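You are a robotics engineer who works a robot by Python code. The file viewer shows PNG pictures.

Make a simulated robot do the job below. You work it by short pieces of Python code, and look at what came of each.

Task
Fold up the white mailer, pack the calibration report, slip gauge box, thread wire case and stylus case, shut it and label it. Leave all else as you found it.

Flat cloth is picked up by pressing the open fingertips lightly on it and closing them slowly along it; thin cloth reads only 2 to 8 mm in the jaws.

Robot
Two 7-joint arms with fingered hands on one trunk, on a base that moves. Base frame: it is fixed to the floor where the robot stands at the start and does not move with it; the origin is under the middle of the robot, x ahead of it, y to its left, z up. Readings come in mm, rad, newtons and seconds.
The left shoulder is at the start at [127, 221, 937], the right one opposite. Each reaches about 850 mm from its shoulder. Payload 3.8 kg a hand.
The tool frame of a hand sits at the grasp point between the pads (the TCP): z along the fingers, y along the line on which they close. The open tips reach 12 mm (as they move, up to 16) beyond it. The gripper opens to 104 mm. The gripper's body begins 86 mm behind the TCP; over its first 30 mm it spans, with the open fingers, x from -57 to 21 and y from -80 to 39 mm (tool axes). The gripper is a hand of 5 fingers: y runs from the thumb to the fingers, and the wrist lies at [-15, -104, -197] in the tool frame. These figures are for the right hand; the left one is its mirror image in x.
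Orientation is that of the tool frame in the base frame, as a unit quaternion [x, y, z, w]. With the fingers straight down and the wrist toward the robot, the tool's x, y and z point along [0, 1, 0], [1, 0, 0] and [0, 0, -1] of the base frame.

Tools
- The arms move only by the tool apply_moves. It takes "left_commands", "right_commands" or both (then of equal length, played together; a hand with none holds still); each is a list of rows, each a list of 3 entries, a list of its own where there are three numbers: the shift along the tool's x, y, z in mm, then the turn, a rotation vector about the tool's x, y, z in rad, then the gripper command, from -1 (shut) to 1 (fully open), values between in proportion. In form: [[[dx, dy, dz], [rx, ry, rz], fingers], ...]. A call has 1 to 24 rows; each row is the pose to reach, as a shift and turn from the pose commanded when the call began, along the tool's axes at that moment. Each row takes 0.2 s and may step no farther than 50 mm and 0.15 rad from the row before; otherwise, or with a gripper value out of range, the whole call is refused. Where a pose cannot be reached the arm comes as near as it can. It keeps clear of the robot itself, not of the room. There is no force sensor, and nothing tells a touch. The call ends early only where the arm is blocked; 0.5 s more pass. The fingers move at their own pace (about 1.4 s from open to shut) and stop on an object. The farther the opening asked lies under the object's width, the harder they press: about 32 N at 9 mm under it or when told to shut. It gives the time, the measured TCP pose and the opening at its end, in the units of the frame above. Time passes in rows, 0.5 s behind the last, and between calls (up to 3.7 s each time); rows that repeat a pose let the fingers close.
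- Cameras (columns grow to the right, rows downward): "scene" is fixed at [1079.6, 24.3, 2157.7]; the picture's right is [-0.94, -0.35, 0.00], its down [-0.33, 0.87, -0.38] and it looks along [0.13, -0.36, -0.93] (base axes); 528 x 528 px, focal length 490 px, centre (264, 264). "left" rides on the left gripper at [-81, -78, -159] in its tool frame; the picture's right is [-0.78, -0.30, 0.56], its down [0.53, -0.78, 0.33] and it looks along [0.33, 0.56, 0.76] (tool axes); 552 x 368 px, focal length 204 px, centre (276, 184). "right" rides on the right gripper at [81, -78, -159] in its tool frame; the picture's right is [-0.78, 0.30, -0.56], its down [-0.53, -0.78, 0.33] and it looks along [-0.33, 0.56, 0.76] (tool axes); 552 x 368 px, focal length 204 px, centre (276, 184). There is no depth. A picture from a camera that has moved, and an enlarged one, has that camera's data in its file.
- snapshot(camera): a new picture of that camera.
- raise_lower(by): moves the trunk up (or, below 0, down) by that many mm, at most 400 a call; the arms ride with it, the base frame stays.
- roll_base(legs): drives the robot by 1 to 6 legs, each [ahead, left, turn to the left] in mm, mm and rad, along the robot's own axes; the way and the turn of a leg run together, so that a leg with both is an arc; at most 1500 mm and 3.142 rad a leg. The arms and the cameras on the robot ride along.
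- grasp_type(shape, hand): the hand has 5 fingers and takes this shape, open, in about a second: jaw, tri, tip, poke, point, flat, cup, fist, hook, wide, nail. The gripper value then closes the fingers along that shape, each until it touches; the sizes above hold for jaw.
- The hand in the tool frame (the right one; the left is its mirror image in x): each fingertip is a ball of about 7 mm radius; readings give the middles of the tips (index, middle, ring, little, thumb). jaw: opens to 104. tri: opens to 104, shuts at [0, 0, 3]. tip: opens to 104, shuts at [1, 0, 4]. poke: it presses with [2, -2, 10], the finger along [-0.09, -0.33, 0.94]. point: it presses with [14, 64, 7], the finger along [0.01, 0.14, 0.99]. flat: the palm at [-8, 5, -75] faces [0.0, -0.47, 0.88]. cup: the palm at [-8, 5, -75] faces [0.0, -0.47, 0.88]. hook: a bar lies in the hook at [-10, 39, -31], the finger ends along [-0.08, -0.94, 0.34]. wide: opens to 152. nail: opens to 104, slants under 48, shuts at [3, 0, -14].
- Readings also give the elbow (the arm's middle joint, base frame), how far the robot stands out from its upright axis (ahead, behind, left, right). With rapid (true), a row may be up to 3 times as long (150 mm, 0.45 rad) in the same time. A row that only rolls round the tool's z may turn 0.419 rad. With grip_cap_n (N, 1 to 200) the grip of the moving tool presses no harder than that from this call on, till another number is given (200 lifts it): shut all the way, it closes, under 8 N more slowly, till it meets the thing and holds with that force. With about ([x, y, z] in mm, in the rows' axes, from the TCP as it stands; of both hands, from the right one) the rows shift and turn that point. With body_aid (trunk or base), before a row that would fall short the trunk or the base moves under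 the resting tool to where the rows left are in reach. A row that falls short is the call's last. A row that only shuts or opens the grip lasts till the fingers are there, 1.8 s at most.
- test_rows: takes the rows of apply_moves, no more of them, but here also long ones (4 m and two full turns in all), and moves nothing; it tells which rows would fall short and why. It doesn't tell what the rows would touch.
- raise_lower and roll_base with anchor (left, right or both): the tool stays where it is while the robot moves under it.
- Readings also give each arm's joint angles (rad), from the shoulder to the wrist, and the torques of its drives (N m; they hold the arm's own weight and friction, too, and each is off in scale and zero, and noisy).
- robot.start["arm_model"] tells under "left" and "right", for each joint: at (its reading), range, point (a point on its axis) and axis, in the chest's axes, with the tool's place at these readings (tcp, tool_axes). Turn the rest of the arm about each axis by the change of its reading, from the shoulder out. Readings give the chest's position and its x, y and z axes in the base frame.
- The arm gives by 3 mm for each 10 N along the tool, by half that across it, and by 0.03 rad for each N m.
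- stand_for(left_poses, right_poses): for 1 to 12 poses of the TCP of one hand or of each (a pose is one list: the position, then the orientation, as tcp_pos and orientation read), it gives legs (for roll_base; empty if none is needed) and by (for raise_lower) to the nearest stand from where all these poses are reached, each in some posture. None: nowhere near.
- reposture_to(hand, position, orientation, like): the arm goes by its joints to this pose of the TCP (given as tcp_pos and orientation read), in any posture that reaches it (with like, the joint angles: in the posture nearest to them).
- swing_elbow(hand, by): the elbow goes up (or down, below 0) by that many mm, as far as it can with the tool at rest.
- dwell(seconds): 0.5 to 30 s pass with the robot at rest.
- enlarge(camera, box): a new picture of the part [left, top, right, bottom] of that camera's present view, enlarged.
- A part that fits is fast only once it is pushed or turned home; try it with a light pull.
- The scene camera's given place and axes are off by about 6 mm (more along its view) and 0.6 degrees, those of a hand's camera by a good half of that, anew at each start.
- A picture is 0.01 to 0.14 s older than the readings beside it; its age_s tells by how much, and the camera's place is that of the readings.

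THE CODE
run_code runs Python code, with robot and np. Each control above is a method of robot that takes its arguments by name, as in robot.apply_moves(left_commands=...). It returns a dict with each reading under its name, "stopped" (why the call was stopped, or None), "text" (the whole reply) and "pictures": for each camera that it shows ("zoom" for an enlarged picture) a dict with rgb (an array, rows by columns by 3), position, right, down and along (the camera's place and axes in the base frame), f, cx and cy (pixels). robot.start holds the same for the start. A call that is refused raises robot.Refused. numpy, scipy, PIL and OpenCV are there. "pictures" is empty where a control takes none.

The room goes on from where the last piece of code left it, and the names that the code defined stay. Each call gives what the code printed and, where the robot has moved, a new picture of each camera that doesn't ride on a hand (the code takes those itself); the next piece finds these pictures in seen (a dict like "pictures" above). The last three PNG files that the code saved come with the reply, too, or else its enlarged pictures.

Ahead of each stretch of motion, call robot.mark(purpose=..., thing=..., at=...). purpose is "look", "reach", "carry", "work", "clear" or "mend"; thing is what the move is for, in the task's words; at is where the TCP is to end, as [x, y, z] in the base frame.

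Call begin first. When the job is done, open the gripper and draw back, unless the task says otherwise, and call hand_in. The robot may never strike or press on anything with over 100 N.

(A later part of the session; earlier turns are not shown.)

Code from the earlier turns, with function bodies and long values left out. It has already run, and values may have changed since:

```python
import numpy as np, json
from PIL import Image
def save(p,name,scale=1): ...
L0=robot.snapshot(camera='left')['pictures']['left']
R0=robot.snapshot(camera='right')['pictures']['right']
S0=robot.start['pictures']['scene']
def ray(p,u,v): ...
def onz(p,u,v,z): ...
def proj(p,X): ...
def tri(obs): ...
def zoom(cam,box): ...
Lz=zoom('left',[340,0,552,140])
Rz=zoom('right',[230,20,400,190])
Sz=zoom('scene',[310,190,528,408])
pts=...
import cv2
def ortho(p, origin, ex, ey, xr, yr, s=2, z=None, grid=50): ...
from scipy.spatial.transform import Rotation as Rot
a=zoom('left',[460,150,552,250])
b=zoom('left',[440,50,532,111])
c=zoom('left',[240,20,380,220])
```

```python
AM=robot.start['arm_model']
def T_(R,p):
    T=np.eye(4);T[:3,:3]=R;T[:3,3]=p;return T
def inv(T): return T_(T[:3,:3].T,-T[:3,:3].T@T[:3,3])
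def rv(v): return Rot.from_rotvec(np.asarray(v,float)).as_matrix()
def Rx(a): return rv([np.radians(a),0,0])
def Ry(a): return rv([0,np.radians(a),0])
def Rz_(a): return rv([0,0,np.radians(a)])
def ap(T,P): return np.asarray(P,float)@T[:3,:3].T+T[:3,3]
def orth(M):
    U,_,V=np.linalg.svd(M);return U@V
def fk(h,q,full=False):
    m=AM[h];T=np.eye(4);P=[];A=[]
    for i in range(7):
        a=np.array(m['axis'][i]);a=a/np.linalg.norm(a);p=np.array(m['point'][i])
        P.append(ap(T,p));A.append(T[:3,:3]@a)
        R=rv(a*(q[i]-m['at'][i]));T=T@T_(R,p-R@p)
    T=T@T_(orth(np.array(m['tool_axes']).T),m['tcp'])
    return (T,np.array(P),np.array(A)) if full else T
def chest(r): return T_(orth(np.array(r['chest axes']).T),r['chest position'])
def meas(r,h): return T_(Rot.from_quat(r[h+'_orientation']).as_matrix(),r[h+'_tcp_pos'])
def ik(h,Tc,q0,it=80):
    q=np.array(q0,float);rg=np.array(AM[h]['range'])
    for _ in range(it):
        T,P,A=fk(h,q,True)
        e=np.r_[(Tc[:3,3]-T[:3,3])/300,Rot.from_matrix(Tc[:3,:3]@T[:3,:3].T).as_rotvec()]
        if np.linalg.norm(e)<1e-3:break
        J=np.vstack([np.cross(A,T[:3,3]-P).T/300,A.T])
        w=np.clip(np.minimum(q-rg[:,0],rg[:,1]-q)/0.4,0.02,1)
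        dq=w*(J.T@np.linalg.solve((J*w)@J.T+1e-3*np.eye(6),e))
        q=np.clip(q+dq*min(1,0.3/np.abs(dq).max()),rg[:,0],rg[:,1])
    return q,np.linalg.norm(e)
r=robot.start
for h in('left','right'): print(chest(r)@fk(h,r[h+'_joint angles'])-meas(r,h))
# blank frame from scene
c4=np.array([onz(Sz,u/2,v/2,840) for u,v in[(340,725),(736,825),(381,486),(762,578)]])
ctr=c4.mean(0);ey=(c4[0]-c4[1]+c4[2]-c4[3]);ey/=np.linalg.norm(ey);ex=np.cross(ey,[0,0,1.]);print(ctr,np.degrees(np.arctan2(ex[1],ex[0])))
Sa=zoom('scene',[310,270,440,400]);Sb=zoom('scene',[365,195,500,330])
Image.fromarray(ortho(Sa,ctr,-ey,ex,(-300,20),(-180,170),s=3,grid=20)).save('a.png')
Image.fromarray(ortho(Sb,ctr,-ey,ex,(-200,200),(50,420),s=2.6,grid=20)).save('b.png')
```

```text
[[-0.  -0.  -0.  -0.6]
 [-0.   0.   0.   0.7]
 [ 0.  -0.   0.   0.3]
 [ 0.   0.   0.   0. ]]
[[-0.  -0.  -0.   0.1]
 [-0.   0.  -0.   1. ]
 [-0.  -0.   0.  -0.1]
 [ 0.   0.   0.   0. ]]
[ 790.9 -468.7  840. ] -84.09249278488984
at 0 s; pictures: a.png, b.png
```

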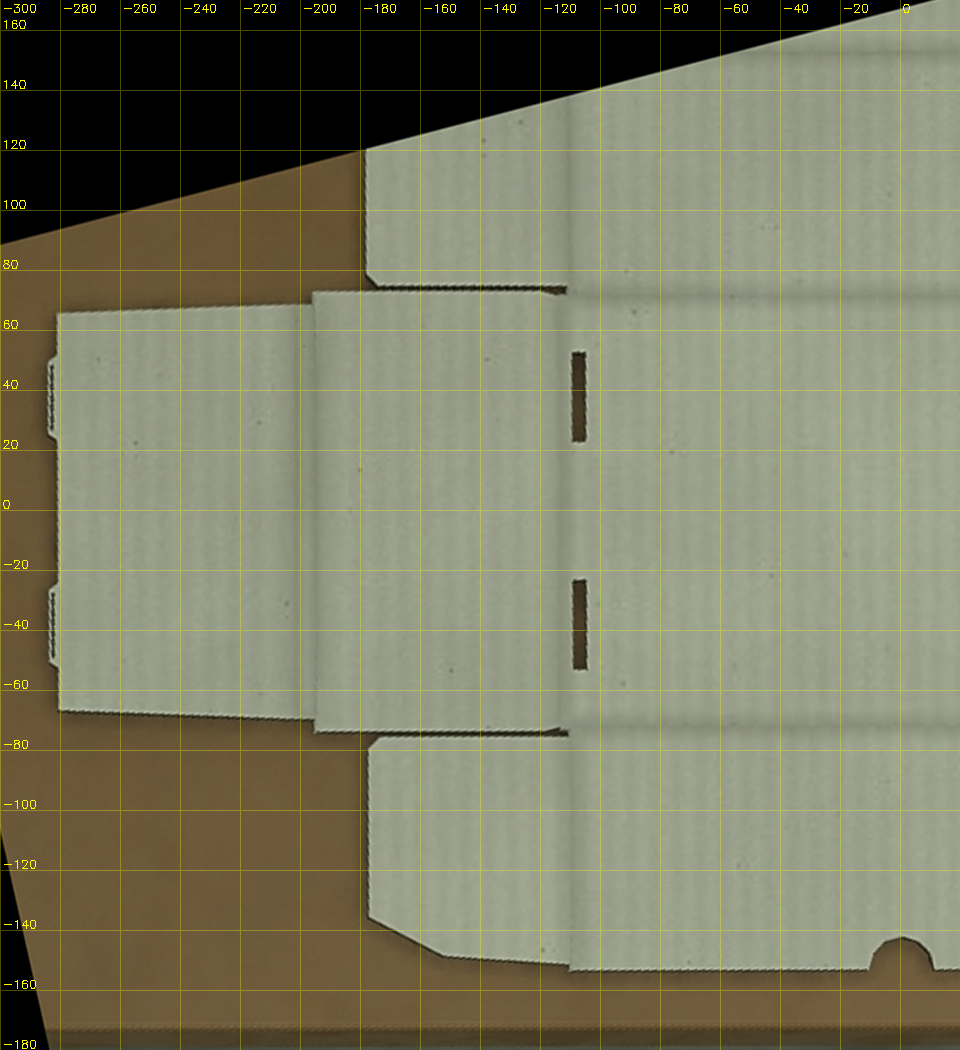

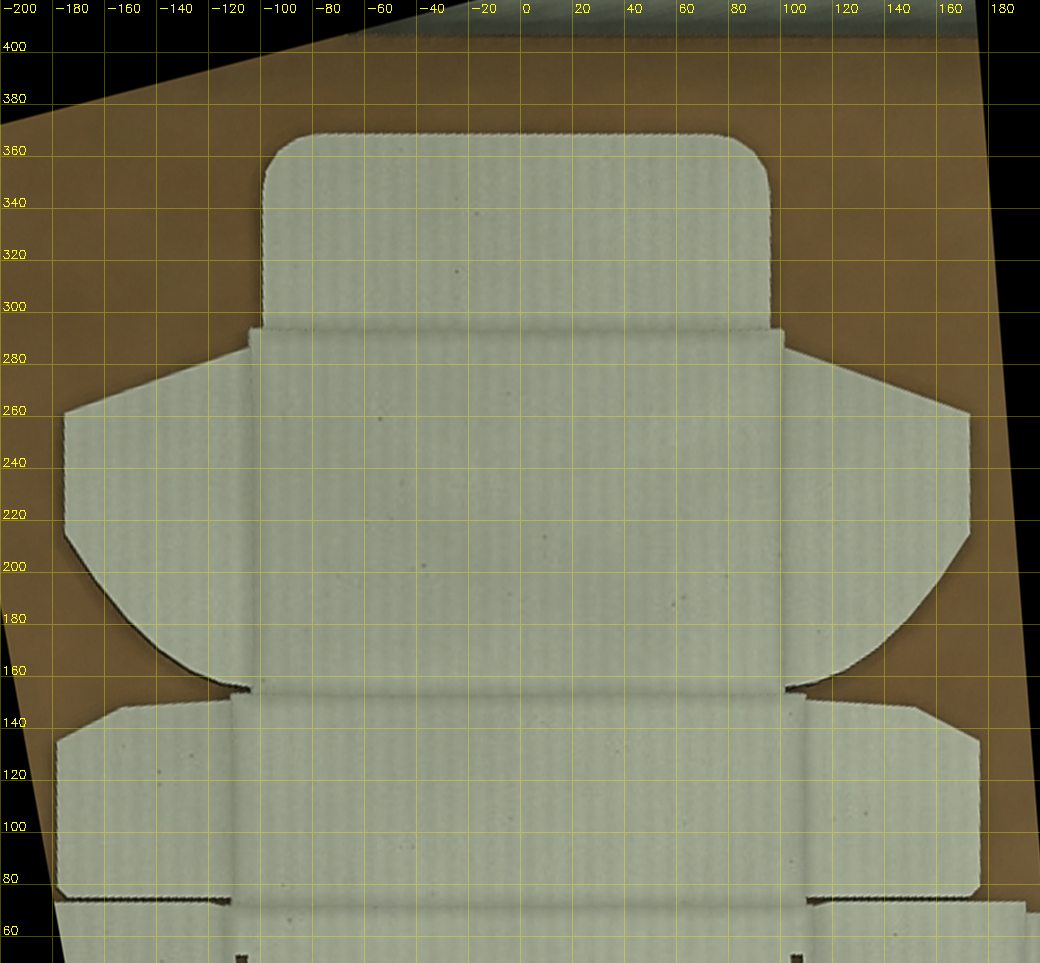

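```python
robot.mark(purpose='reach',thing='white mailer',at=[790,-470,1000])
r=robot.raise_lower(by=220,anchor='both'); print(r['text'])
L1=robot.snapshot(camera='left')['pictures']['left'];R1=robot.snapshot(camera='right')['pictures']['right']
save(L1,'a.png',2);save(R1,'b.png',2)
```

```text
t: 3.9
left_tcp_pos: [494.2, -45.5, 1069.9]
left_orientation: [0.706, 0.708, -0.001, -0.001]
left_grip_width: 103.7
left_shape: jaw
left_fingertips: [[-6.2, 57.3, 3.4], [11.5, 59.8, 3.9], [28.6, 59.4, 0.1], [42.9, 56.9, -19.3], [-0.3, -59.3, 2.6]]
left_joint angles: [1.819, 0.337, -1.515, 1.765, 1.096, -1.553, 1.421]
left_joint torques: [15.43, 0.7, 8.79, -2.37, -0.6, -0.26, 0.01]
left_elbow: [320.6, 292.9, 1238.5]
right_tcp_pos: [293.5, -415.1, 1021.7]
right_orientation: [0.707, 0.707, 0.0, -0.001]
right_grip_width: 103.7
right_shape: jaw
right_fingertips: [[6.2, 57.5, 2.7], [-11.4, 58.8, 4.2], [-28.9, 59.7, 0.2], [-43.3, 56.8, -19.6], [-0.1, -59.6, 2.2]]
right_joint angles: [-1.049, 0.822, 1.417, 2.477, 1.414, -1.264, 0.169]
right_joint torques: [0.34, 3.5, 7.0, 0.81, -0.03, 0.71, 0.03]
right_elbow: [-121.8, -455.9, 1114.1]
trunk travel left (down, up): [-270.0, 186.0]
robot x, y, heading: [-1.4, -1.5, -0.001]
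stands out: [571.0, 316.0, 345.0, 514.0]
chest position: [-2.5, -0.7, 1195.4]
chest axes: [[0.9956, 0.0, -0.0939], [0.0, 1.0, 0.0001], [0.0939, -0.0001, 0.9956]]
at 4 s; pictures: scene, a.png, b.png
```

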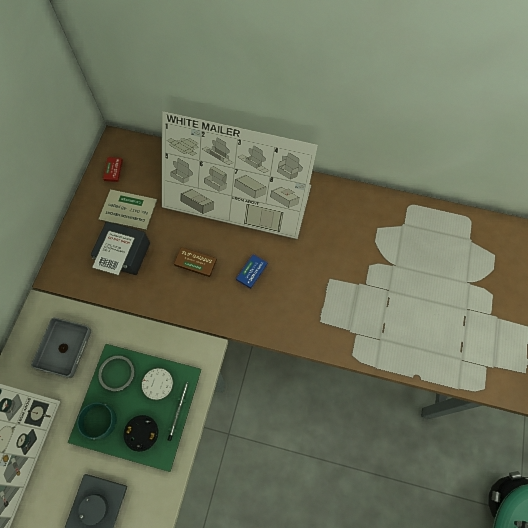

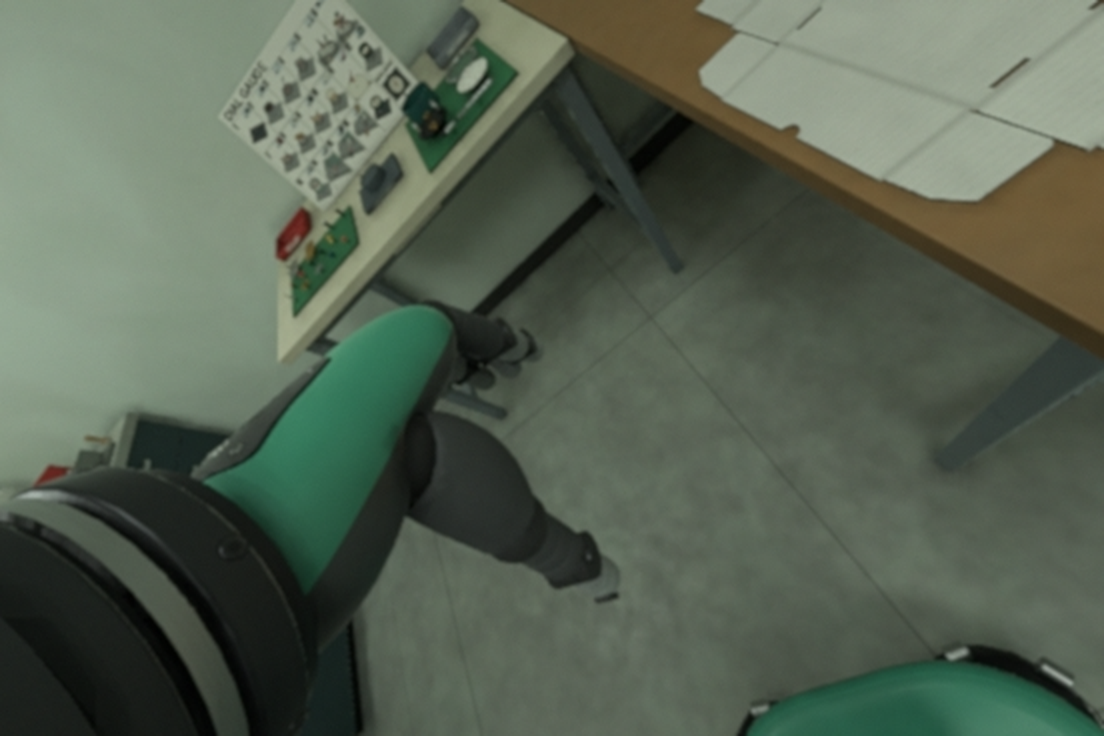

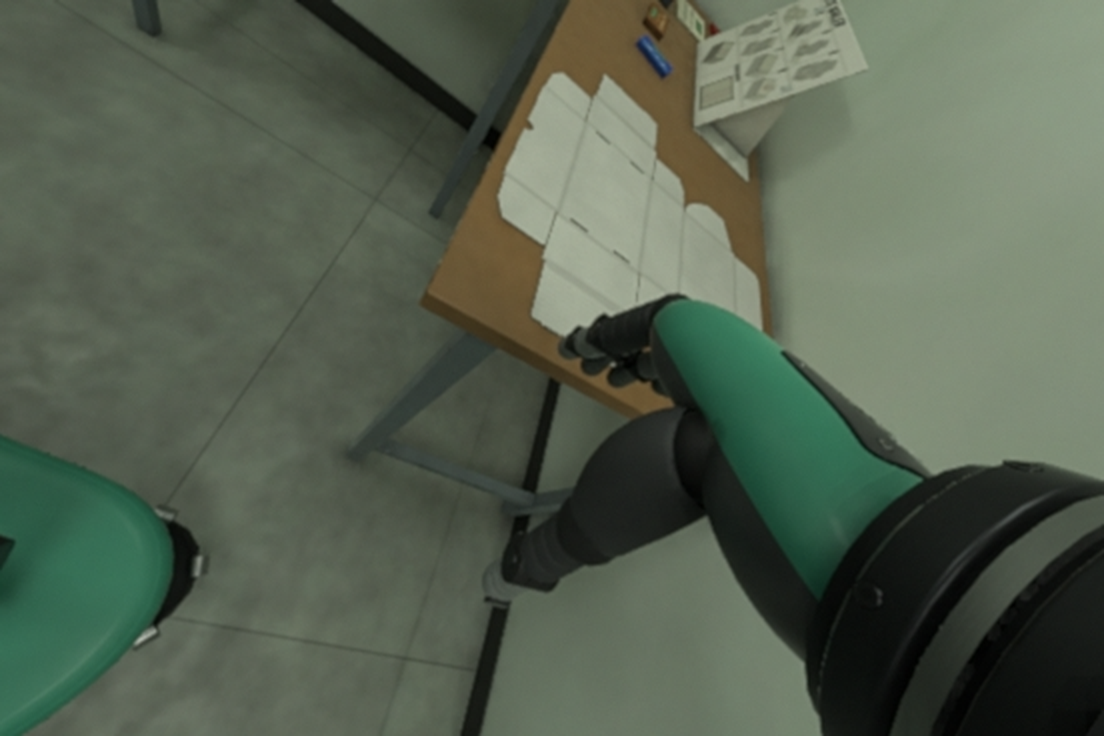

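```python
ZT=837.0
def frame2(x,y,deg,z=0): return T_(Rz_(deg),[x,y,z])
B=frame2(790.9,-468.7,-84.09,ZT)      # box frame: X to the lid, Y left, z=0 at the bench top
def axes(y,z):
    z=np.array(z,float);z/=np.linalg.norm(z);y=np.array(y,float);y-=z*(y@z);y/=np.linalg.norm(y)
    return np.array([np.cross(y,z),y,z]).T
D=axes([1,0,0],[0,0,-1])
def about(p,R): return T_(R,np.array(p,float)-R@np.array(p,float))
last=r
CH_rel=inv(frame2(*r['robot x, y, heading'][:2],np.degrees(r['robot x, y, heading'][2])))@chest(r)
def check(h,poses,stand,q0=None,verbose=True):
    C=stand@CH_rel; q=np.array(q0 if q0 is not None else last[h+'_joint angles']); rg=np.array(AM[h]['range'])
    for P in poses:
        q,e=ik(h,inv(C)@B@P,q,150)
        _,pp,_=fk(h,q,True)
        if verbose: print(h,'%.3f'%e,np.round(q,2).tolist(),'margin %.2f'%np.min(np.minimum(q-rg[:,0],rg[:,1]-q)),'elbow',ap(inv(B)@C,pp[3]))
    return q
st=B@frame2(-480,-90,22,-ZT)
Rw=Rx(35)@axes([0,-1,0],[0,0,-1])
P0=T_(Rw,[238,-165,10])
print(Rw)
check('right',[T_(Rz_(-45)@D,[100,-280,150]),T_(Rw,[238,-200,60]),P0]+[about([72,0,0],Ry(-a))@T_(Rx(min(a,45))@Rw,[238,-165,5]) for a in(20,45,70,90,120)],st)
check('right',[T_(Ry(-a)@D,p) for a,p in[(0,[-100,-150,150]),(30,[-150,-70,15]),(10,[-90,-70,75]),(-20,[-35,-70,65])]],st)
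check('right',[T_(Rz_(90)@Ry(-a)@D,p) for a,p in[(0,[0,-280,100]),(30,[0,-275,15]),(10,[0,-113,150]),(0,[0,-50,80]),(0,[0,-108,40])]],st)
check('left',[T_(D,[-60,0,12]),T_(Rz_(-90)@D,[0,50,12])],st)
```

```text
[[ 1.   0.   0. ]
 [ 0.  -0.8  0.6]
 [ 0.  -0.6 -0.8]]
right 0.000 [-1.08, 1.86, 1.11, 2.01, 1.02, -1.65, 1.89] margin 0.07 elbow [-161.4 -492.   385. ]
right 0.107 [-1.15, 2.57, 0.5, 0.85, 2.4, -1.14, 1.93] margin 0.00 elbow [ -76.9 -323.2  411. ]
right 0.366 [-1.15, 2.57, 0.5, 0.84, 2.42, -1.05, 1.98] margin 0.00 elbow [ -76.9 -323.1  411. ]
right 0.000 [-0.99, 2.37, 0.38, 1.37, 2.43, -0.46, 1.88] margin 0.16 elbow [ -98.7 -384.8  431.6]
right 0.055 [-1.15, 1.83, 0.79, 1.64, 2.86, -0.22, 0.79] margin 0.00 elbow [-167.1 -499.1  365.9]
right 0.001 [-0.62, 1.61, 0.2, 1.97, 1.65, 0.24, 1.56] margin 0.53 elbow [-222.3 -537.9  347.8]
right 0.000 [-0.68, 1.28, 0.23, 2.1, 1.38, 0.38, 1.29] margin 0.41 elbow [-286.5 -553.3  279.9]
right 0.001 [-0.57, 1.18, -0.14, 2.02, 0.96, 0.92, 1.08] margin 0.50 elbow [-305.9 -546.2  245.2]
right 0.316 [-1.09, 1.85, 1.16, 2.51, 0.96, -1.61, 1.8] margin 0.00 elbow [-164.  -494.6  383.6]
right 0.665 [-1.15, 2.57, 0.68, 2.51, 0.45, -2.01, 2.88] margin 0.00 elbow [ -77.1 -319.1  414.6]
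right 0.001 [-1.15, 2.52, 0.88, 2.48, 0.71, -1.62, 2.37] margin 0.00 elbow [ -79.  -327.9  417.2]
right 0.000 [-1.13, 2.31, 0.97, 2.1, 1.29, -1.19, 1.69] margin 0.03 elbow [ -95.  -387.5  413.1]
right 0.000 [-1.02, 1.41, 0.99, 1.96, 2.02, -1.13, -1.09] margin 0.14 elbow [-264.5 -555.5  330. ]
right 0.000 [-0.57, 1.46, 0.09, 1.6, 2.86, -1.02, -2.01] margin 0.00 elbow [-248.2 -547.2  313.3]
right 0.000 [-1.03, 1.77, 1.0, 2.03, 2.18, -0.77, -0.85] margin 0.12 elbow [-181.1 -510.   376. ]
right 0.000 [-1.08, 2.16, 0.87, 1.92, 2.04, -0.57, -0.6] margin 0.07 elbow [-114.1 -428.2  407.1]
right 0.000 [-1.11, 2.01, 0.78, 1.94, 2.06, -0.56, -0.8] margin 0.05 elbow [-135.8 -464.3  386.8]
left 0.001 [1.49, 0.35, -1.84, 1.91, 0.64, -1.16, 1.45] margin 0.60 elbow [-297.3  303.   298.6]
left 0.000 [1.48, 0.24, -1.72, 1.08, 2.15, -1.08, -1.34] margin 0.64 elbow [-279.2  274.7  295.7]
at 4 s; pictures: none, as the robot has not moved
```

```python
def ik(h,Tc,q0,it=120):
    q=np.array(q0,float);rg=np.array(AM[h]['range']);mid=rg.mean(1);hw=(rg[:,1]-rg[:,0])/2
    for k in range(it):
        T,P,A=fk(h,q,True)
        e=np.r_[(Tc[:3,3]-T[:3,3])/300,Rot.from_matrix(Tc[:3,:3]@T[:3,:3].T).as_rotvec()]
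        J=np.vstack([np.cross(A,T[:3,3]-P).T/300,A.T])
        Jp=J.T@np.linalg.inv(J@J.T+2e-3*np.eye(6))
        s=(q-mid)/hw; g=-(0.3*s+2*s**5)*(0.15 if k<it-15 else 0)
        n=np.linalg.svd(J)[2][-1]
        dq=Jp@e+n*(n@g)
        q=np.clip(q+dq*min(1,0.2/max(1e-9,np.abs(dq).max())),rg[:,0],rg[:,1])
    return q,np.linalg.norm(e)
qn={'right':[0.5,0.6,0.5,1.6,0,0,0],'left':[0.5,0.6,-0.5,1.6,0,0,0]}
for stand in [(-480,-90,22),(-430,-30,0)]:
    st=B@frame2(*stand,-ZT);print(stand)
    check('right',[T_(Rz_(-45)@D,[100,-280,150]),T_(Rw,[238,-200,60]),P0]+[about([72,0,0],Ry(-a))@T_(Rx(min(a,45))@Rw,[238,-165,5]) for a in(20,45,70,90,120)],st)
    check('right',[T_(Ry(-a)@D,p) for a,p in[(0,[-100,-150,150]),(30,[-150,-70,15]),(10,[-90,-70,75]),(-20,[-35,-70,65])]],st,qn['right'])
    check('right',[T_(Rz_(90)@Ry(-a)@D,p) for a,p in[(0,[0,-280,100]),(30,[0,-275,15]),(10,[0,-113,150]),(0,[0,-50,80]),(0,[0,-108,40])]],st,qn['right'])
    check('left',[T_(D,[-60,0,12]),T_(Rz_(-90)@D,[0,50,12])],st)
```

```text
(-480, -90, 22)
right 0.000 [-0.49, 2.14, 0.37, 2.01, 1.26, -1.35, 2.02] margin 0.42 elbow [-165.  -458.5  479.3]
right 0.157 [-1.15, 2.57, 0.57, 0.84, 2.33, -1.16, 1.95] margin 0.00 elbow [ -77.  -321.6  412.2]
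right 0.426 [-1.15, 2.57, 0.55, 0.8, 2.39, -1.08, 1.98] margin 0.00 elbow [ -77.  -322.   411.9]
right 0.000 [-1.07, 2.27, 0.57, 1.37, 2.17, -0.54, 2.02] margin 0.08 elbow [-102.6 -405.3  411.4]
right 0.107 [-1.15, 1.83, 0.81, 1.64, 2.86, -0.22, 0.77] margin 0.00 elbow [-167.4 -499.3  366.3]
right 0.000 [-0.12, 0.67, 0.26, 1.97, 1.33, -0.61, 1.21] margin 0.54 elbow [-310.8 -460.2  129.1]
right 0.000 [-0.27, 0.34, 0.38, 2.1, 1.59, -0.57, 0.51] margin 0.41 elbow [-387.4 -406.3   91.3]
right 0.000 [-0.33, -0.08, 0.49, 2.01, 2.14, -0.95, -0.61] margin 0.32 elbow [-453.7 -307.1   77.4]
right 0.290 [0.01, -0.2, -0.25, 2.51, -0.6, -2.01, 0.1] margin 0.00 elbow [-381.4 -216.3   68.9]
right 0.000 [-0.4, 0.35, -0.85, 2.35, -1.26, -1.36, 1.25] margin 0.16 elbow [-439.2 -396.7   97. ]
right 0.000 [-0.14, 0.04, -0.55, 2.48, -0.7, -1.64, 0.62] margin 0.03 elbow [-402.7 -292.    64.4]
right 0.000 [1.25, 0.93, -1.33, 2.1, 1.01, -1.59, 1.51] margin 0.41 elbow [-109.9 -411.4  281.5]
right 0.000 [-0.39, 1.24, 0.51, 1.96, -1.31, 1.32, 2.13] margin 0.55 elbow [-271.  -545.6  270.1]
right 0.000 [-0.49, 1.33, 0.13, 1.6, -0.47, 1.07, 1.26] margin 0.66 elbow [-265.9 -547.9  283.8]
right 0.000 [-0.38, 2.18, 0.15, 2.03, -0.17, 0.53, 1.7] margin 0.38 elbow [-176.1 -459.8  493.5]
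right 0.000 [-0.75, 2.47, 0.39, 1.92, -0.25, 0.34, 1.92] margin 0.09 elbow [-117.2 -366.2  492.2]
right 0.000 [-0.76, 2.36, 0.26, 1.94, -0.16, 0.34, 1.66] margin 0.21 elbow [-120.7 -398.8  472.5]
left 0.000 [0.78, 0.3, -1.17, 1.91, 0.27, -1.44, 0.88] margin 0.57 elbow [-374.8  258.7  139.8]
left 0.000 [1.1, 0.17, -1.06, 1.08, 1.51, -1.4, -1.25] margin 0.57 elbow [-300.6  248.7  211.6]
(-430, -30, 0)
right 0.000 [-0.8, 2.42, 0.72, 1.91, 1.29, -1.26, 1.93] margin 0.14 elbow [-196.9 -428.1  484. ]
right 0.681 [-1.15, 2.57, 0.88, 0.83, 2.13, -1.22, 1.93] margin 0.00 elbow [-141.5 -389.9  419.2]
right 0.853 [-1.15, 2.57, 0.84, 0.87, 2.14, -1.11, 2.0] margin 0.00 elbow [-141.6 -390.6  418.2]
right 0.244 [-1.15, 2.57, 0.75, 1.21, 2.32, -0.6, 1.81] margin 0.00 elbow [-141.9 -392.2  416.1]
right 0.480 [-1.15, 2.21, 0.99, 1.54, 2.86, -0.31, 0.71] margin 0.00 elbow [-203.  -470.4  401.2]
right 0.000 [-0.99, 2.26, 0.42, 1.83, 1.58, 0.55, 1.93] margin 0.16 elbow [-206.8 -468.3  421.9]
right 0.000 [-1.02, 2.18, 0.33, 1.98, 1.67, 0.9, 1.45] margin 0.13 elbow [-221.  -483.4  406.9]
right 0.190 [-1.15, 2.45, 0.15, 1.92, 1.64, 1.67, 0.99] margin 0.00 elbow [-165.9 -432.5  400. ]
right 0.262 [1.3, 1.08, -1.28, 2.51, 0.82, -1.68, 1.49] margin 0.00 elbow [-236.6 -494.6  305.3]
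right 0.000 [-0.33, 0.54, -1.04, 2.4, -1.18, -1.21, 1.21] margin 0.11 elbow [-485.6 -378.9  108.5]
right 0.000 [-0.11, 0.12, -0.75, 2.5, -0.57, -1.58, 0.53] margin 0.02 elbow [-430.8 -264.1   64.3]
right 0.000 [1.36, 0.65, -1.47, 2.06, 1.02, -1.55, 1.39] margin 0.45 elbow [-151.6 -402.9  282. ]
right 0.000 [-0.64, 2.22, 0.29, 1.8, -0.36, 0.85, 1.5] margin 0.35 elbow [-248.4 -478.5  471.3]
right 0.018 [-1.15, 2.3, 0.27, 1.42, 0.46, 1.19, 0.67] margin 0.00 elbow [-191.7 -462.   392.1]
right 0.000 [-0.75, 2.41, 0.58, 1.91, -0.13, 0.64, 1.62] margin 0.16 elbow [-205.3 -434.2  487.6]
right 0.064 [-1.01, 2.57, 0.78, 1.84, -0.58, 0.5, 2.09] margin 0.00 elbow [-152.8 -391.6  450.9]
right 0.000 [-1.0, 2.56, 0.6, 1.83, -0.35, 0.46, 1.74] margin 0.01 elbow [-155.7 -396.8  450.3]
left 0.000 [0.37, 0.43, -0.94, 2.25, -0.06, -1.69, 1.0] margin 0.27 elbow [-299.5  292.8   95. ]
left 0.000 [0.82, 0.76, -0.95, 1.8, 1.46, -1.2, -0.82] margin 0.72 elbow [-228.   376.4  195.6]
at 4 s; pictures: none, as the robot has not moved
```

```python
qn={'right':[1.0,0.7,-1.1,1.6,0.8,-1.3,1.0],'left':[1.0,0.7,-1.1,1.6,0.8,-1.3,1.0]}
for stand in [(-490,-80,20),(-440,-30,0)]:
    st=B@frame2(*stand,-ZT);print(stand)
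    check('right',[T_(Rz_(-45)@D,[100,-280,150]),T_(Rw,[238,-200,60]),P0]+[about([72,0,0],Ry(-a))@T_(Rx(min(a,45))@Rw,[238,-165,5]) for a in(20,45,70,90,120)],st,qn['right'])
    check('right',[T_(Ry(-a)@D,p) for a,p in[(0,[-100,-150,150]),(20,[-150,-70,15]),(10,[-90,-70,75]),(-20,[-35,-70,65])]],st,qn['right'])
    check('right',[T_(Rz_(90)@Ry(-a)@D,p) for a,p in[(0,[0,-280,100]),(30,[0,-275,15]),(10,[0,-113,150]),(0,[0,-50,80]),(0,[0,-108,40])]],st,[0,0.8,0,1.6,-1,1,1])
```

```text
(-490, -80, 20)
right 0.000 [1.27, 1.23, -1.14, 1.95, 0.83, -1.8, 1.72] margin 0.21 elbow [-176.  -483.2  318.7]
right 0.000 [1.27, 0.5, -0.68, 0.63, 0.78, -1.67, 1.86] margin 0.34 elbow [ -97.7 -302.1  273.9]
right 0.000 [1.25, 0.27, -0.24, 0.41, 0.29, -1.56, 1.77] margin 0.37 elbow [-100.  -247.2  265.9]
right 0.000 [0.77, 0.68, -0.35, 1.27, 0.92, -1.35, 1.94] margin 0.65 elbow [-160.1 -381.3  190.9]
right 0.000 [0.34, 0.78, -0.04, 1.55, 1.39, -0.92, 1.46] margin 0.96 elbow [-232.9 -438.3  160.2]
right 0.000 [-0.04, 0.67, 0.21, 1.9, 1.36, -0.63, 1.16] margin 0.61 elbow [-314.7 -449.7  128.7]
right 0.000 [-0.2, 0.36, 0.35, 2.04, 1.6, -0.59, 0.5] margin 0.47 elbow [-388.6 -398.4   89.3]
right 0.000 [-0.27, -0.05, 0.48, 1.97, 2.11, -0.97, -0.58] margin 0.35 elbow [-453.1 -299.3   72.1]
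right 0.259 [1.13, 1.29, -1.09, 2.51, 0.83, -1.74, 1.61] margin 0.00 elbow [-192.3 -496.7  313. ]
right 0.000 [-0.37, 0.29, -0.75, 2.42, -0.99, -1.38, 1.04] margin 0.09 elbow [-458.5 -372.3   90.2]
right 0.000 [-0.1, 0.06, -0.52, 2.47, -0.63, -1.63, 0.61] margin 0.05 elbow [-406.3 -287.5   63. ]
right 0.000 [1.25, 0.91, -1.33, 2.06, 1.02, -1.58, 1.46] margin 0.43 elbow [-128.5 -408.3  280.4]
right 0.000 [-0.3, 1.36, 0.36, 1.89, -1.21, 1.25, 2.07] margin 0.63 elbow [-274.3 -541.9  296.8]
right 0.000 [0.28, 1.48, -0.76, 1.52, -0.24, 1.06, 1.12] margin 0.95 elbow [-251.6 -535.1  313.6]
right 0.000 [1.1, 1.31, -1.03, 1.96, -1.16, 0.97, 2.37] margin 0.55 elbow [-197.6 -501.5  315.2]
right 0.000 [1.15, 1.02, -1.18, 1.86, -1.53, 1.01, 2.62] margin 0.38 elbow [-149.  -440.1  278.5]
right 0.000 [0.98, 1.16, -1.11, 1.88, -1.47, 0.95, 2.44] margin 0.56 elbow [-180.  -475.1  276.1]
(-440, -30, 0)
right 0.000 [1.46, 0.91, -1.34, 1.86, 0.82, -1.74, 1.63] margin 0.27 elbow [-201.9 -462.5  319.3]
right 0.018 [1.42, 0.01, -0.37, 0.25, 0.33, -1.56, 1.65] margin 0.22 elbow [-111.2 -243.   311.7]
right 0.049 [1.34, -0.05, -0.3, 0.25, 0.23, -1.48, 1.7] margin 0.22 elbow [-116.4 -226.2  288.7]
right 0.000 [0.99, 0.4, -0.61, 1.12, 0.92, -1.35, 1.83] margin 0.66 elbow [-171.9 -349.   200.9]
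right 0.000 [0.67, 0.58, -0.39, 1.42, 1.4, -1.0, 1.35] margin 0.98 elbow [-242.2 -400.2  159.2]
right 0.000 [0.31, 0.68, -0.24, 1.79, 1.48, -0.66, 1.06] margin 0.72 elbow [-322.7 -428.   135. ]
right 0.000 [0.02, 0.44, 0.02, 1.94, 1.67, -0.65, 0.45] margin 0.57 elbow [-391.9 -376.2   89.9]
right 0.000 [-0.17, 0.05, 0.23, 1.88, 2.08, -1.04, -0.52] margin 0.46 elbow [-448.7 -272.7   66. ]
right 0.205 [1.31, 1.07, -1.28, 2.51, 0.82, -1.67, 1.47] margin 0.00 elbow [-242.9 -492.2  305.1]
right 0.000 [-0.32, 0.44, -0.93, 2.46, -0.9, -1.27, 0.97] margin 0.06 elbow [-495.4 -352.4   96.2]
right 0.000 [-0.07, 0.12, -0.74, 2.47, -0.54, -1.59, 0.53] margin 0.04 elbow [-428.8 -265.    63. ]
right 0.000 [1.36, 0.64, -1.46, 2.02, 1.02, -1.55, 1.36] margin 0.46 elbow [-160.3 -400.5  281.2]
right 0.000 [1.15, 1.23, -1.12, 1.76, -1.16, 1.27, 1.98] margin 0.73 elbow [-287.  -515.8  304.7]
right 0.000 [0.82, 1.12, -1.07, 1.37, -0.61, 1.25, 1.33] margin 0.76 elbow [-290.5 -501.3  250.9]
right 0.000 [1.42, 0.99, -1.36, 1.87, -1.1, 1.02, 2.27] margin 0.65 elbow [-221.7 -479.   316.4]
right 0.000 [1.38, 0.74, -1.45, 1.79, -1.43, 1.0, 2.51] margin 0.50 elbow [-173.5 -424.2  292.3]
right 0.000 [1.22, 0.86, -1.36, 1.79, -1.43, 1.01, 2.34] margin 0.67 elbow [-207.7 -453.1  268.6]
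at 4 s; pictures: none, as the robot has not moved
```

```python
def base_of(r):
    x,y,h=r['robot x, y, heading'];return frame2(x,y,np.degrees(h))
def leg_to(target,r=None):
    d=inv(base_of(r or last))@target; th=np.arctan2(d[1,0],d[0,0])
    if abs(th)<1e-4: return [float(d[0,3]),float(d[1,3]),float(th)]
    V=np.array([[np.sin(th),-(1-np.cos(th))],[1-np.cos(th),np.sin(th)]])/th
    v=np.linalg.solve(V,d[:2,3]);return [float(v[0]),float(v[1]),float(th)]
st=B@frame2(-485,-70,17,-ZT);print(st[:2,3],leg_to(st))
r=robot.roll_base(legs=[leg_to(st)]);last=r;print(r['text'])
print(inv(B)@base_of(r))
L2=robot.snapshot(camera='left')['pictures']['left'];R2=robot.snapshot(camera='right')['pictures']['right']
save(L2,'a.png',2);save(R2,'b.png',2)
```

```text
[671.3   6.5] [589.1003390224625, 401.1974776364243, -1.1699413951629958]
t: 8.6
left_tcp_pos: [818.5, -476.1, 1071.1]
left_orientation: [0.981, 0.193, 0.0, -0.001]
left_grip_width: 103.7
left_shape: jaw
left_fingertips: [[-6.2, 57.3, 3.4], [11.5, 59.8, 3.9], [28.6, 59.4, 0.1], [42.9, 56.9, -19.3], [-0.3, -59.3, 2.6]]
left_joint angles: [1.82, 0.337, -1.513, 1.766, 1.098, -1.555, 1.419]
left_joint torques: [14.82, 0.47, 8.66, -2.47, -0.64, -0.11, -0.02]
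left_elbow: [1063.4, -185.4, 1240.3]
right_tcp_pos: [398.8, -427.2, 1023.3]
right_orientation: [0.981, 0.192, 0.0, -0.001]
right_grip_width: 103.7
right_shape: jaw
right_fingertips: [[6.2, 57.5, 2.7], [-11.4, 58.8, 4.2], [-28.9, 59.7, 0.2], [-43.3, 56.8, -19.6], [-0.1, -59.6, 2.2]]
right_joint angles: [-1.047, 0.822, 1.419, 2.477, 1.415, -1.265, 0.171]
right_joint torques: [-0.22, 4.17, 6.85, 0.7, -0.14, 0.71, 0.05]
right_elbow: [205.1, -57.0, 1114.7]
trunk travel left (down, up): [-268.0, 188.0]
robot x, y, heading: [673.2, -0.5, -1.186]
stands out: [572.0, 373.0, 349.0, 512.0]
chest position: [673.7, 2.2, 1196.8]
chest axes: [[0.3748, -0.9222, -0.0953], [0.9264, 0.3767, -0.0011], [0.0369, -0.0879, 0.9954]]
cut short: leg 1
[[   1.    -0.3    0.  -477.8]
 [   0.3    1.     0.   -68.9]
 [   0.     0.     1.  -837. ]
 [   0.     0.     0.     1. ]]
at 9 s; pictures: scene, a.png, b.png
```

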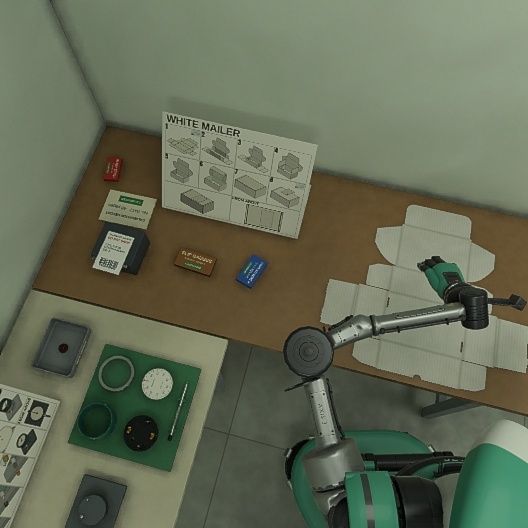

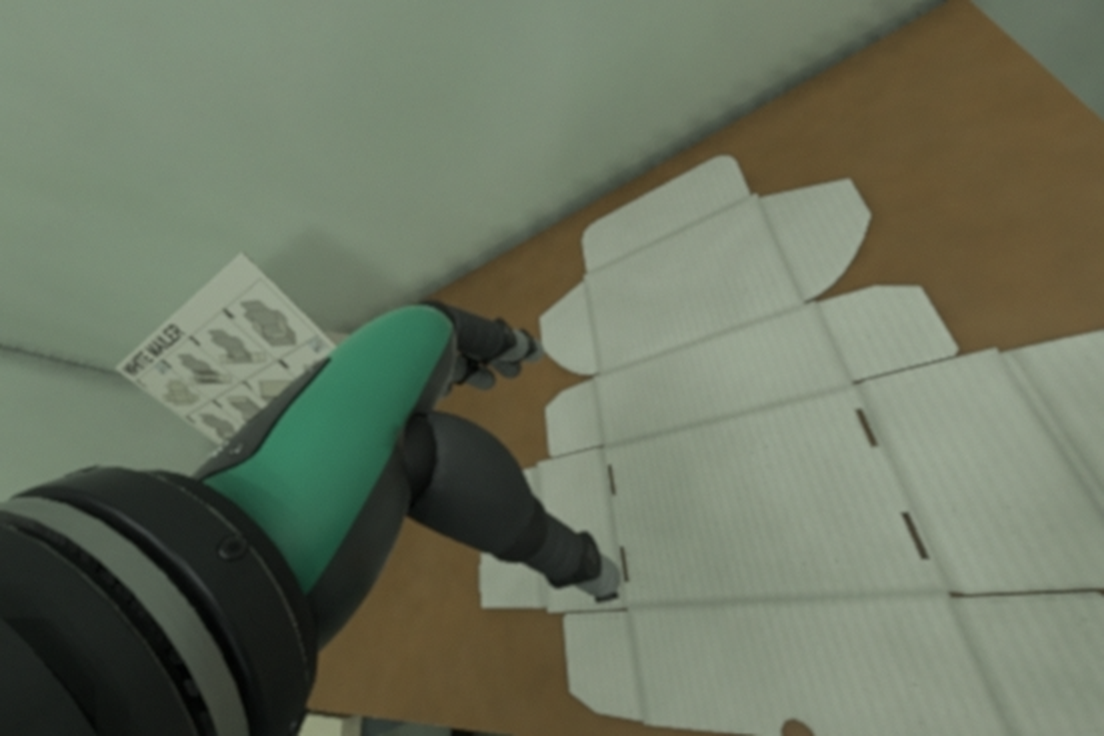

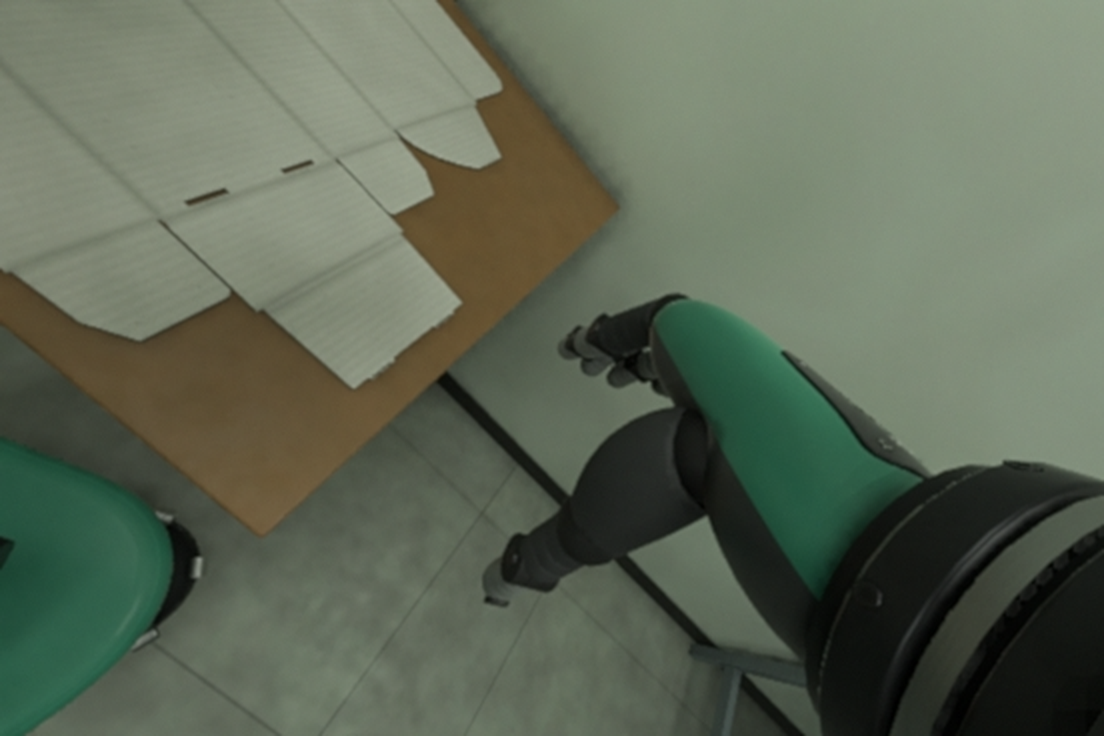

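```python
print(r['stopped'])
TH=1.6
def mir(P): return [(x,-y) for x,y in P]
wing=[(156,102.5),(158,115),(163,127),(171,139),(182,150.5),(196,162),(215,174),(261,174),(286.5,102.5)]
ear=[(75,110.5),(75,173.5),(79,177.5),(135.5,177.5),(148.5,152.5),(151.3,110.5)]
def neg(P): return [(-x,y) for x,y in P]
inner=[(69,201),(66.5,281),(-66.5,281),(-69,201)]
PAN={ # name: parent, hinge point, hinge axis, polygon (flat layout)
'base':(None,None,None,[(72,113),(-72,113),(-72,-113),(72,-113)]),
'front':('base',(-72,0),(0,1),[(-72,110.5),(-153,110.5),(-153,-110.5),(-72,-110.5)]),
'back':('base',(72,0),(0,-1),[(72,110.5),(153,110.5),(153,-110.5),(72,-110.5)]),
'lid':('back',(153,0),(0,-1),[(153,102.5),(293,102.5),(293,-102.5),(153,-102.5)]),
'tuck':('lid',(292,0),(0,-1),[(293,97.5),(350,97.5),(359,94.5),(366,87.5),(369,78),(369,-78),(366,-87.5),(359,-94.5),(350,-97.5),(293,-97.5)]),
'wingL':('lid',(0,101.5),(1,0),wing),'wingR':('lid',(0,-101.5),(-1,0),mir(wing)),
'earBL':('back',(0,110),(1,0),ear),'earBR':('back',(0,-110),(-1,0),mir(ear)),
'earFL':('front',(0,110),(1,0),neg(ear)),'earFR':('front',(0,-110),(-1,0),mir(neg(ear))),
'sideL':('base',(0,113),(1,0),[(73.3,113),(73.3,195),(-73.3,195),(-73.3,113)]),
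'sideR':('base',(0,-113),(-1,0),mir([(73.3,113),(73.3,195),(-73.3,195),(-73.3,113)])),
'spL':('sideL',(0,195),(1,0),[(69,195),(69,201),(-69,201),(-69,195)]),
'spR':('sideR',(0,-195),(-1,0),mir([(69,195),(69,201),(-69,201),(-69,195)])),
'inL':('spL',(0,201),(1,0),inner),'inR':('spR',(0,-201),(-1,0),mir(inner))}
def panT(ang):
    Ts={}
    for k,(par,hp,ax,poly) in PAN.items():
        Ts[k]=T_(np.eye(3),[0,0,TH]) if par is None else Ts[par]@about([*hp,0],rv(np.array([*ax,0])*np.radians(ang.get(k,0))))
    return Ts
def overlay(p,Bx,ang,name,scale=2,only=None,extra=None):
    im=np.ascontiguousarray(np.array(Image.fromarray(np.asarray(p['rgb']).astype(np.uint8)).resize((int(p['rgb'].shape[1]*scale),int(p['rgb'].shape[0]*scale)),Image.LANCZOS)))
    Ts=panT(ang)
    for k,(par,hp,ax,poly) in PAN.items():
        if only is not None and k not in only: continue
        P=ap(Bx@Ts[k],[(x,y,0) for x,y in poly])
        if np.min((P-p['position'])@p['along'])<10: continue
        cv2.polylines(im,[np.round(proj(p,P)*scale*16-8).astype(np.int32)],True,(255,0,0),1,cv2.LINE_AA,4)
    if extra is not None:
        for X in extra:
            u=proj(p,X)*scale; cv2.circle(im,(int(u[0]),int(u[1])),4,(0,255,255),1)
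    Image.fromarray(im).save(name)
CAL={'scene':np.zeros(6),'left':np.zeros(6),'right':np.zeros(6)}
def cal(p,c):
    if isinstance(c,str): c=CAL[c]
    R=np.array([p['right'],p['down'],p['along']]).T; R=orth(R); R2=R@rv(c[3:]*1e-3)
    q=dict(p);q['position']=p['position']+R@c[:3];q['right'],q['down'],q['along']=R2.T;return q
L2a=zoom('left',[230,60,552,368]);L2b=zoom('left',[260,65,450,200]);R2a=zoom('right',[0,0,320,213]);Rz2=zoom('right',[150,20,320,133])
overlay(L2a,B,{},'a.png');overlay(R2a,B,{},'b.png')
c=zoom('right',[225,140,345,310]);save(c,'c.png',2)
```

```text
None
at 9 s; pictures: a.png, b.png, c.png
```

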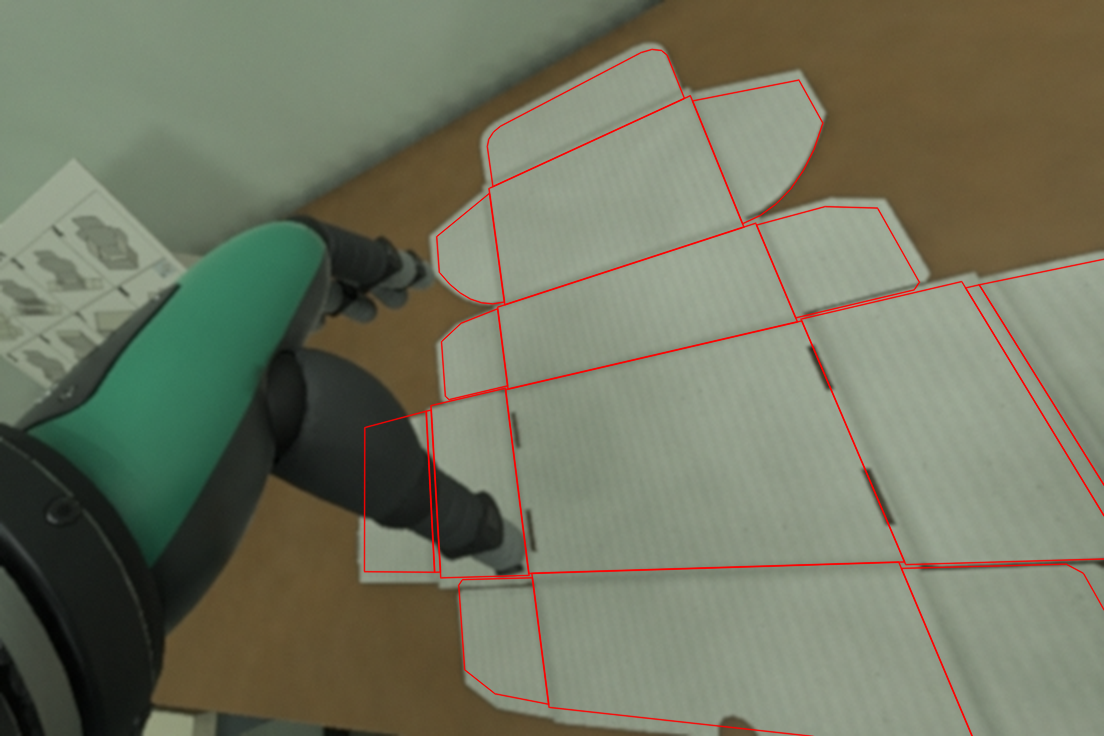

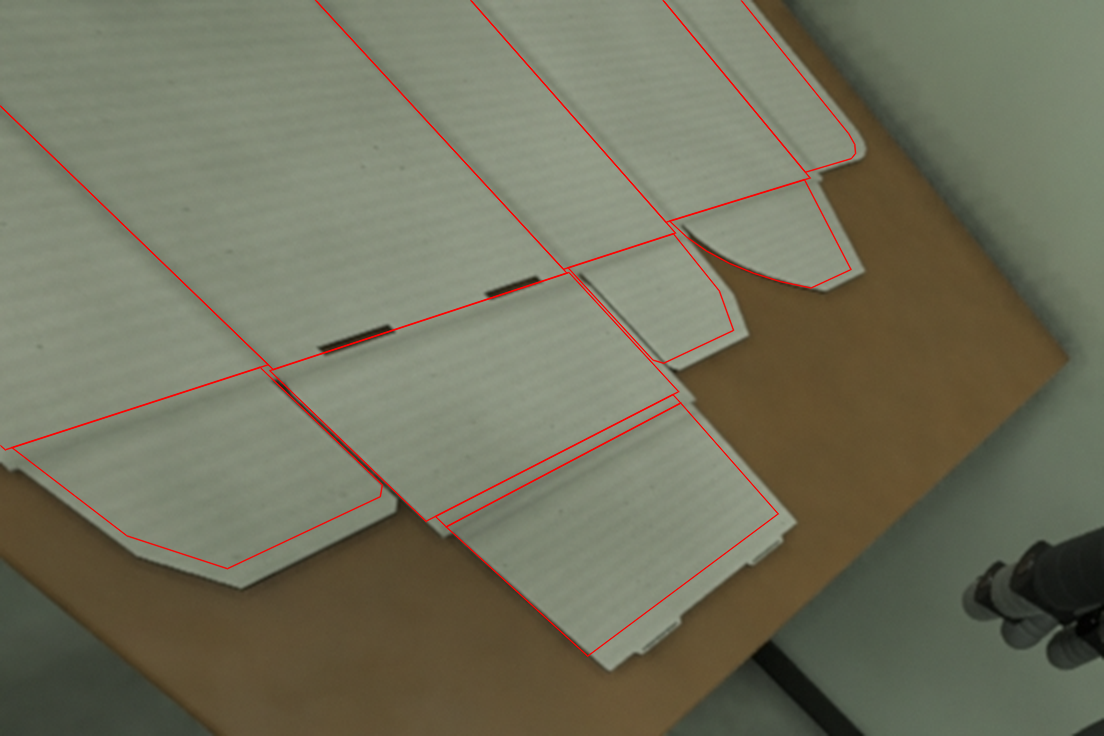

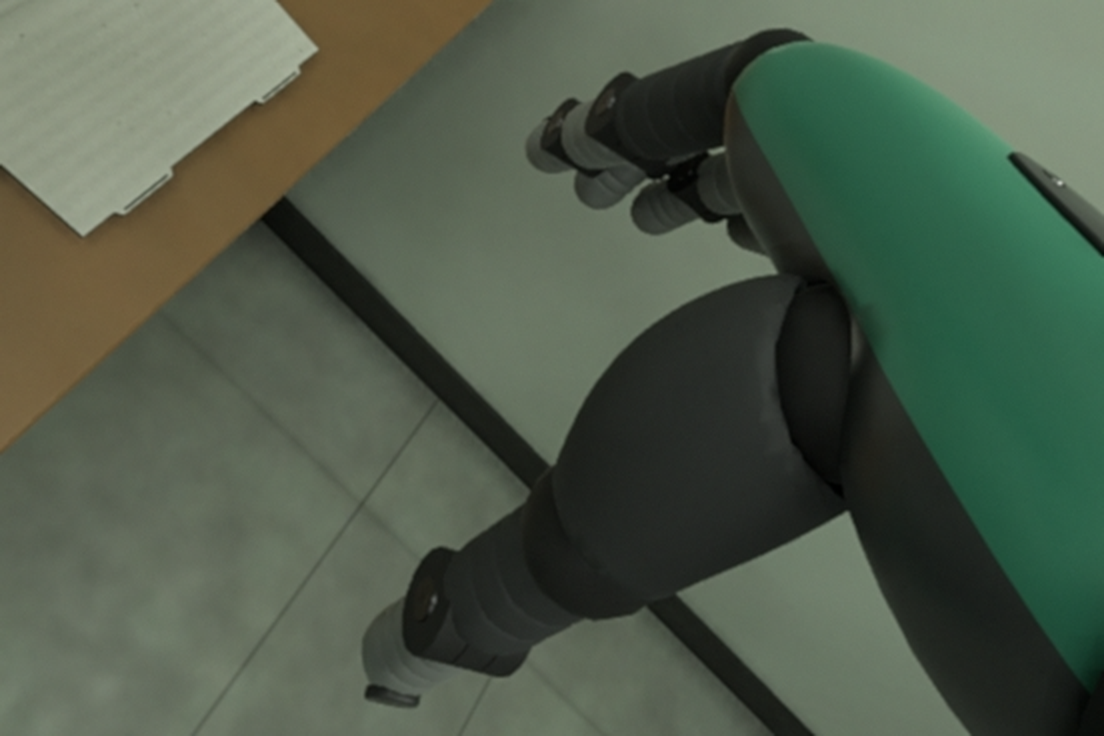

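```python
from scipy.optimize import least_squares
from scipy.ndimage import map_coordinates, gaussian_filter
def segs_flat():
    S=[]
    half=[((-153,15),(-153,108)),((-151,114),(-148.6,150)),((-147,155),(-137,175)),((-133,177.5),(-82,177.5)),
      ((-69,204),(-66.6,279)),((-64,281),(-55,281)),((-20,281),(20,281)),((55,281),(64,281)),((66.6,279),(69,204)),
      ((82,177.5),(133,177.5)),((137,175),(147,155)),((148.6,150),(149.8,135)),((218,174),(259,174)),((262,171),(285,107)),((297,97.5),(348,97.5)),((369,75),(369,0))]
    for a,b in half:
        for s in(1,-1):
            A=np.array([a[0],a[1]*s],float);Bb=np.array([b[0],b[1]*s],float);d=Bb-A;L=np.linalg.norm(d);n=np.array([-d[1],d[0]])/L*s
            for t in np.linspace(0,1,max(2,int(L/8))): S.append((A+t*d,n))
    return np.array([s[0] for s in S]),np.array([s[1] for s in S])
EP,EN=segs_flat()
def find_edges(p,pc,W,Wn,rng):
    g=gaussian_filter(np.asarray(p['rgb'])[...,2].astype(float),0.7);H,Wd=g.shape
    out=[]
    for i,(X,Xn) in enumerate(zip(W,Wn)):
        if (X-pc['position'])@pc['along']<30: continue
        ts=np.linspace(-rng,rng,121);uv=proj(pc,X+ts[:,None]*Xn)
        if uv.min()<2 or uv[:,0].max()>Wd-2 or uv[:,1].max()>H-2: continue
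        v=map_coordinates(g,[uv[:,1]-.5,uv[:,0]-.5],order=1)
        hi,lo=v[:10].mean(),v[-10:].mean()
        if hi<85 or lo>70 or hi-lo<45 or lo<22: continue
        k=np.argmax(v<(hi+lo)/2); t=ts[k-1]+(ts[k]-ts[k-1])*(v[k-1]-(hi+lo)/2)/(v[k-1]-v[k])
        out.append((i,proj(pc,X+t*Xn)))
    return out
views=[('scene',Sz),('scene',Sa),('scene',Sb),('left',Lz),('right',Rz),('left',L2a),('left',L2b),('right',R2a),('right',Rz2)]
grp=[0,0,0,1,2,3,3,4,4]
def unpack(x):
    return frame2(x[0],x[1],x[2],x[3]),x[4],{'scene':x[5:11],'left':x[11:17],'right':x[17:23]},x[23:].reshape(-1,6)
x=np.r_[789,-470,-84.09,843,1,np.zeros(18),np.zeros(30)]
for rng in(14,8,5,4):
    Bx,s,C,N=unpack(x);W=ap(Bx,np.c_[EP*s,0*EP[:,0]]);Wn=np.c_[EN,0*EP[:,0]]@Bx[:3,:3].T
    E=[find_edges(p,cal(p,C[c]+N[g]),W,Wn,rng) for (c,p),g in zip(views,grp)]
    def res(x):
        Bx,s,C,N=unpack(x);R=[]
        for (c,p),g,e in zip(views,grp,E):
            pc=cal(p,C[c]+N[g]);idx=[i for i,_ in e]
            Q=ap(inv(Bx),np.array([onz(pc,*uv,Bx[2,3]) for _,uv in e]))[:,:2]
            R.append(((Q-EP[idx]*s)*EN[idx]).sum(1)/1.0)
        return np.concatenate(R+[C['scene']/[4,4,7,7,7,7],C['left']/[2,2,2.5,4,4,4],C['right']/[2,2,2.5,4,4,4],(N/[.5,.5,.5,1,1,1]).ravel()])
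    sol=least_squares(res,x,loss='soft_l1');x=sol.x
    print([len(e) for e in E],np.round(x[:5],3).tolist(),np.std(sol.fun[:-48]))
Bx,s,C,N=unpack(x);print(C,N)
cov=np.linalg.inv(sol.jac.T@sol.jac);print(np.sqrt(np.diag(cov))[:5].round(3).tolist())
Tm=meas(r,'right');print(proj(cal(c,C['right']),ap(Tm,r['right_fingertips']))*2,proj(c,ap(Tm,r['right_fingertips']))*2)
```

```text
[164, 58, 66, 47, 78, 101, 60, 80, 39] [779.547, -465.126, -83.577, 851.602, 0.997] 0.7031551446074228
[166, 59, 72, 57, 127, 103, 60, 80, 38] [780.863, -465.166, -83.556, 850.004, 1.0] 0.3175186790719414
[166, 59, 74, 57, 127, 103, 61, 81, 38] [781.009, -465.162, -83.554, 849.821, 1.001] 0.2989270133044903
[166, 59, 74, 57, 127, 104, 61, 81, 38] [781.068, -465.141, -83.554, 849.753, 1.001] 0.28768253674379113
{'scene': array([  1.9,   6.2, -10.4,   0.1,   3.5,  -7.5]), 'left': array([ 0.9, -0.4, -1.4,  1.5, 11.6,  5.6]), 'right': array([-1.6, -0.8, -0.2,  1.2, -1.9,  1.5])} [[ 0.   0.1 -0.   0.   0.1 -0.1]
 [ 0.4 -0.1  0.1 -0.1  1.2  0.5]
 [-0.3 -0.  -0.1 -1.3 -0.6 -0.3]
 [-0.3  0.1 -0.1  0.2 -0.6 -0.3]
 [ 0.2 -0.   0.1  1.7  0.5  0.5]]
[1.897, 1.37, 0.168, 2.518, 0.004]
[[552.5 145.4]
 [602.  181.1]
 [661.6 209. ]
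 [754.7 223.5]
 [403.9 650.9]] [[544.6 141.2]
 [594.2 177.1]
 [653.9 205.1]
 [746.7 219.6]
 [392.4 645.7]]
at 9 s; pictures: none, as the robot has not moved
```

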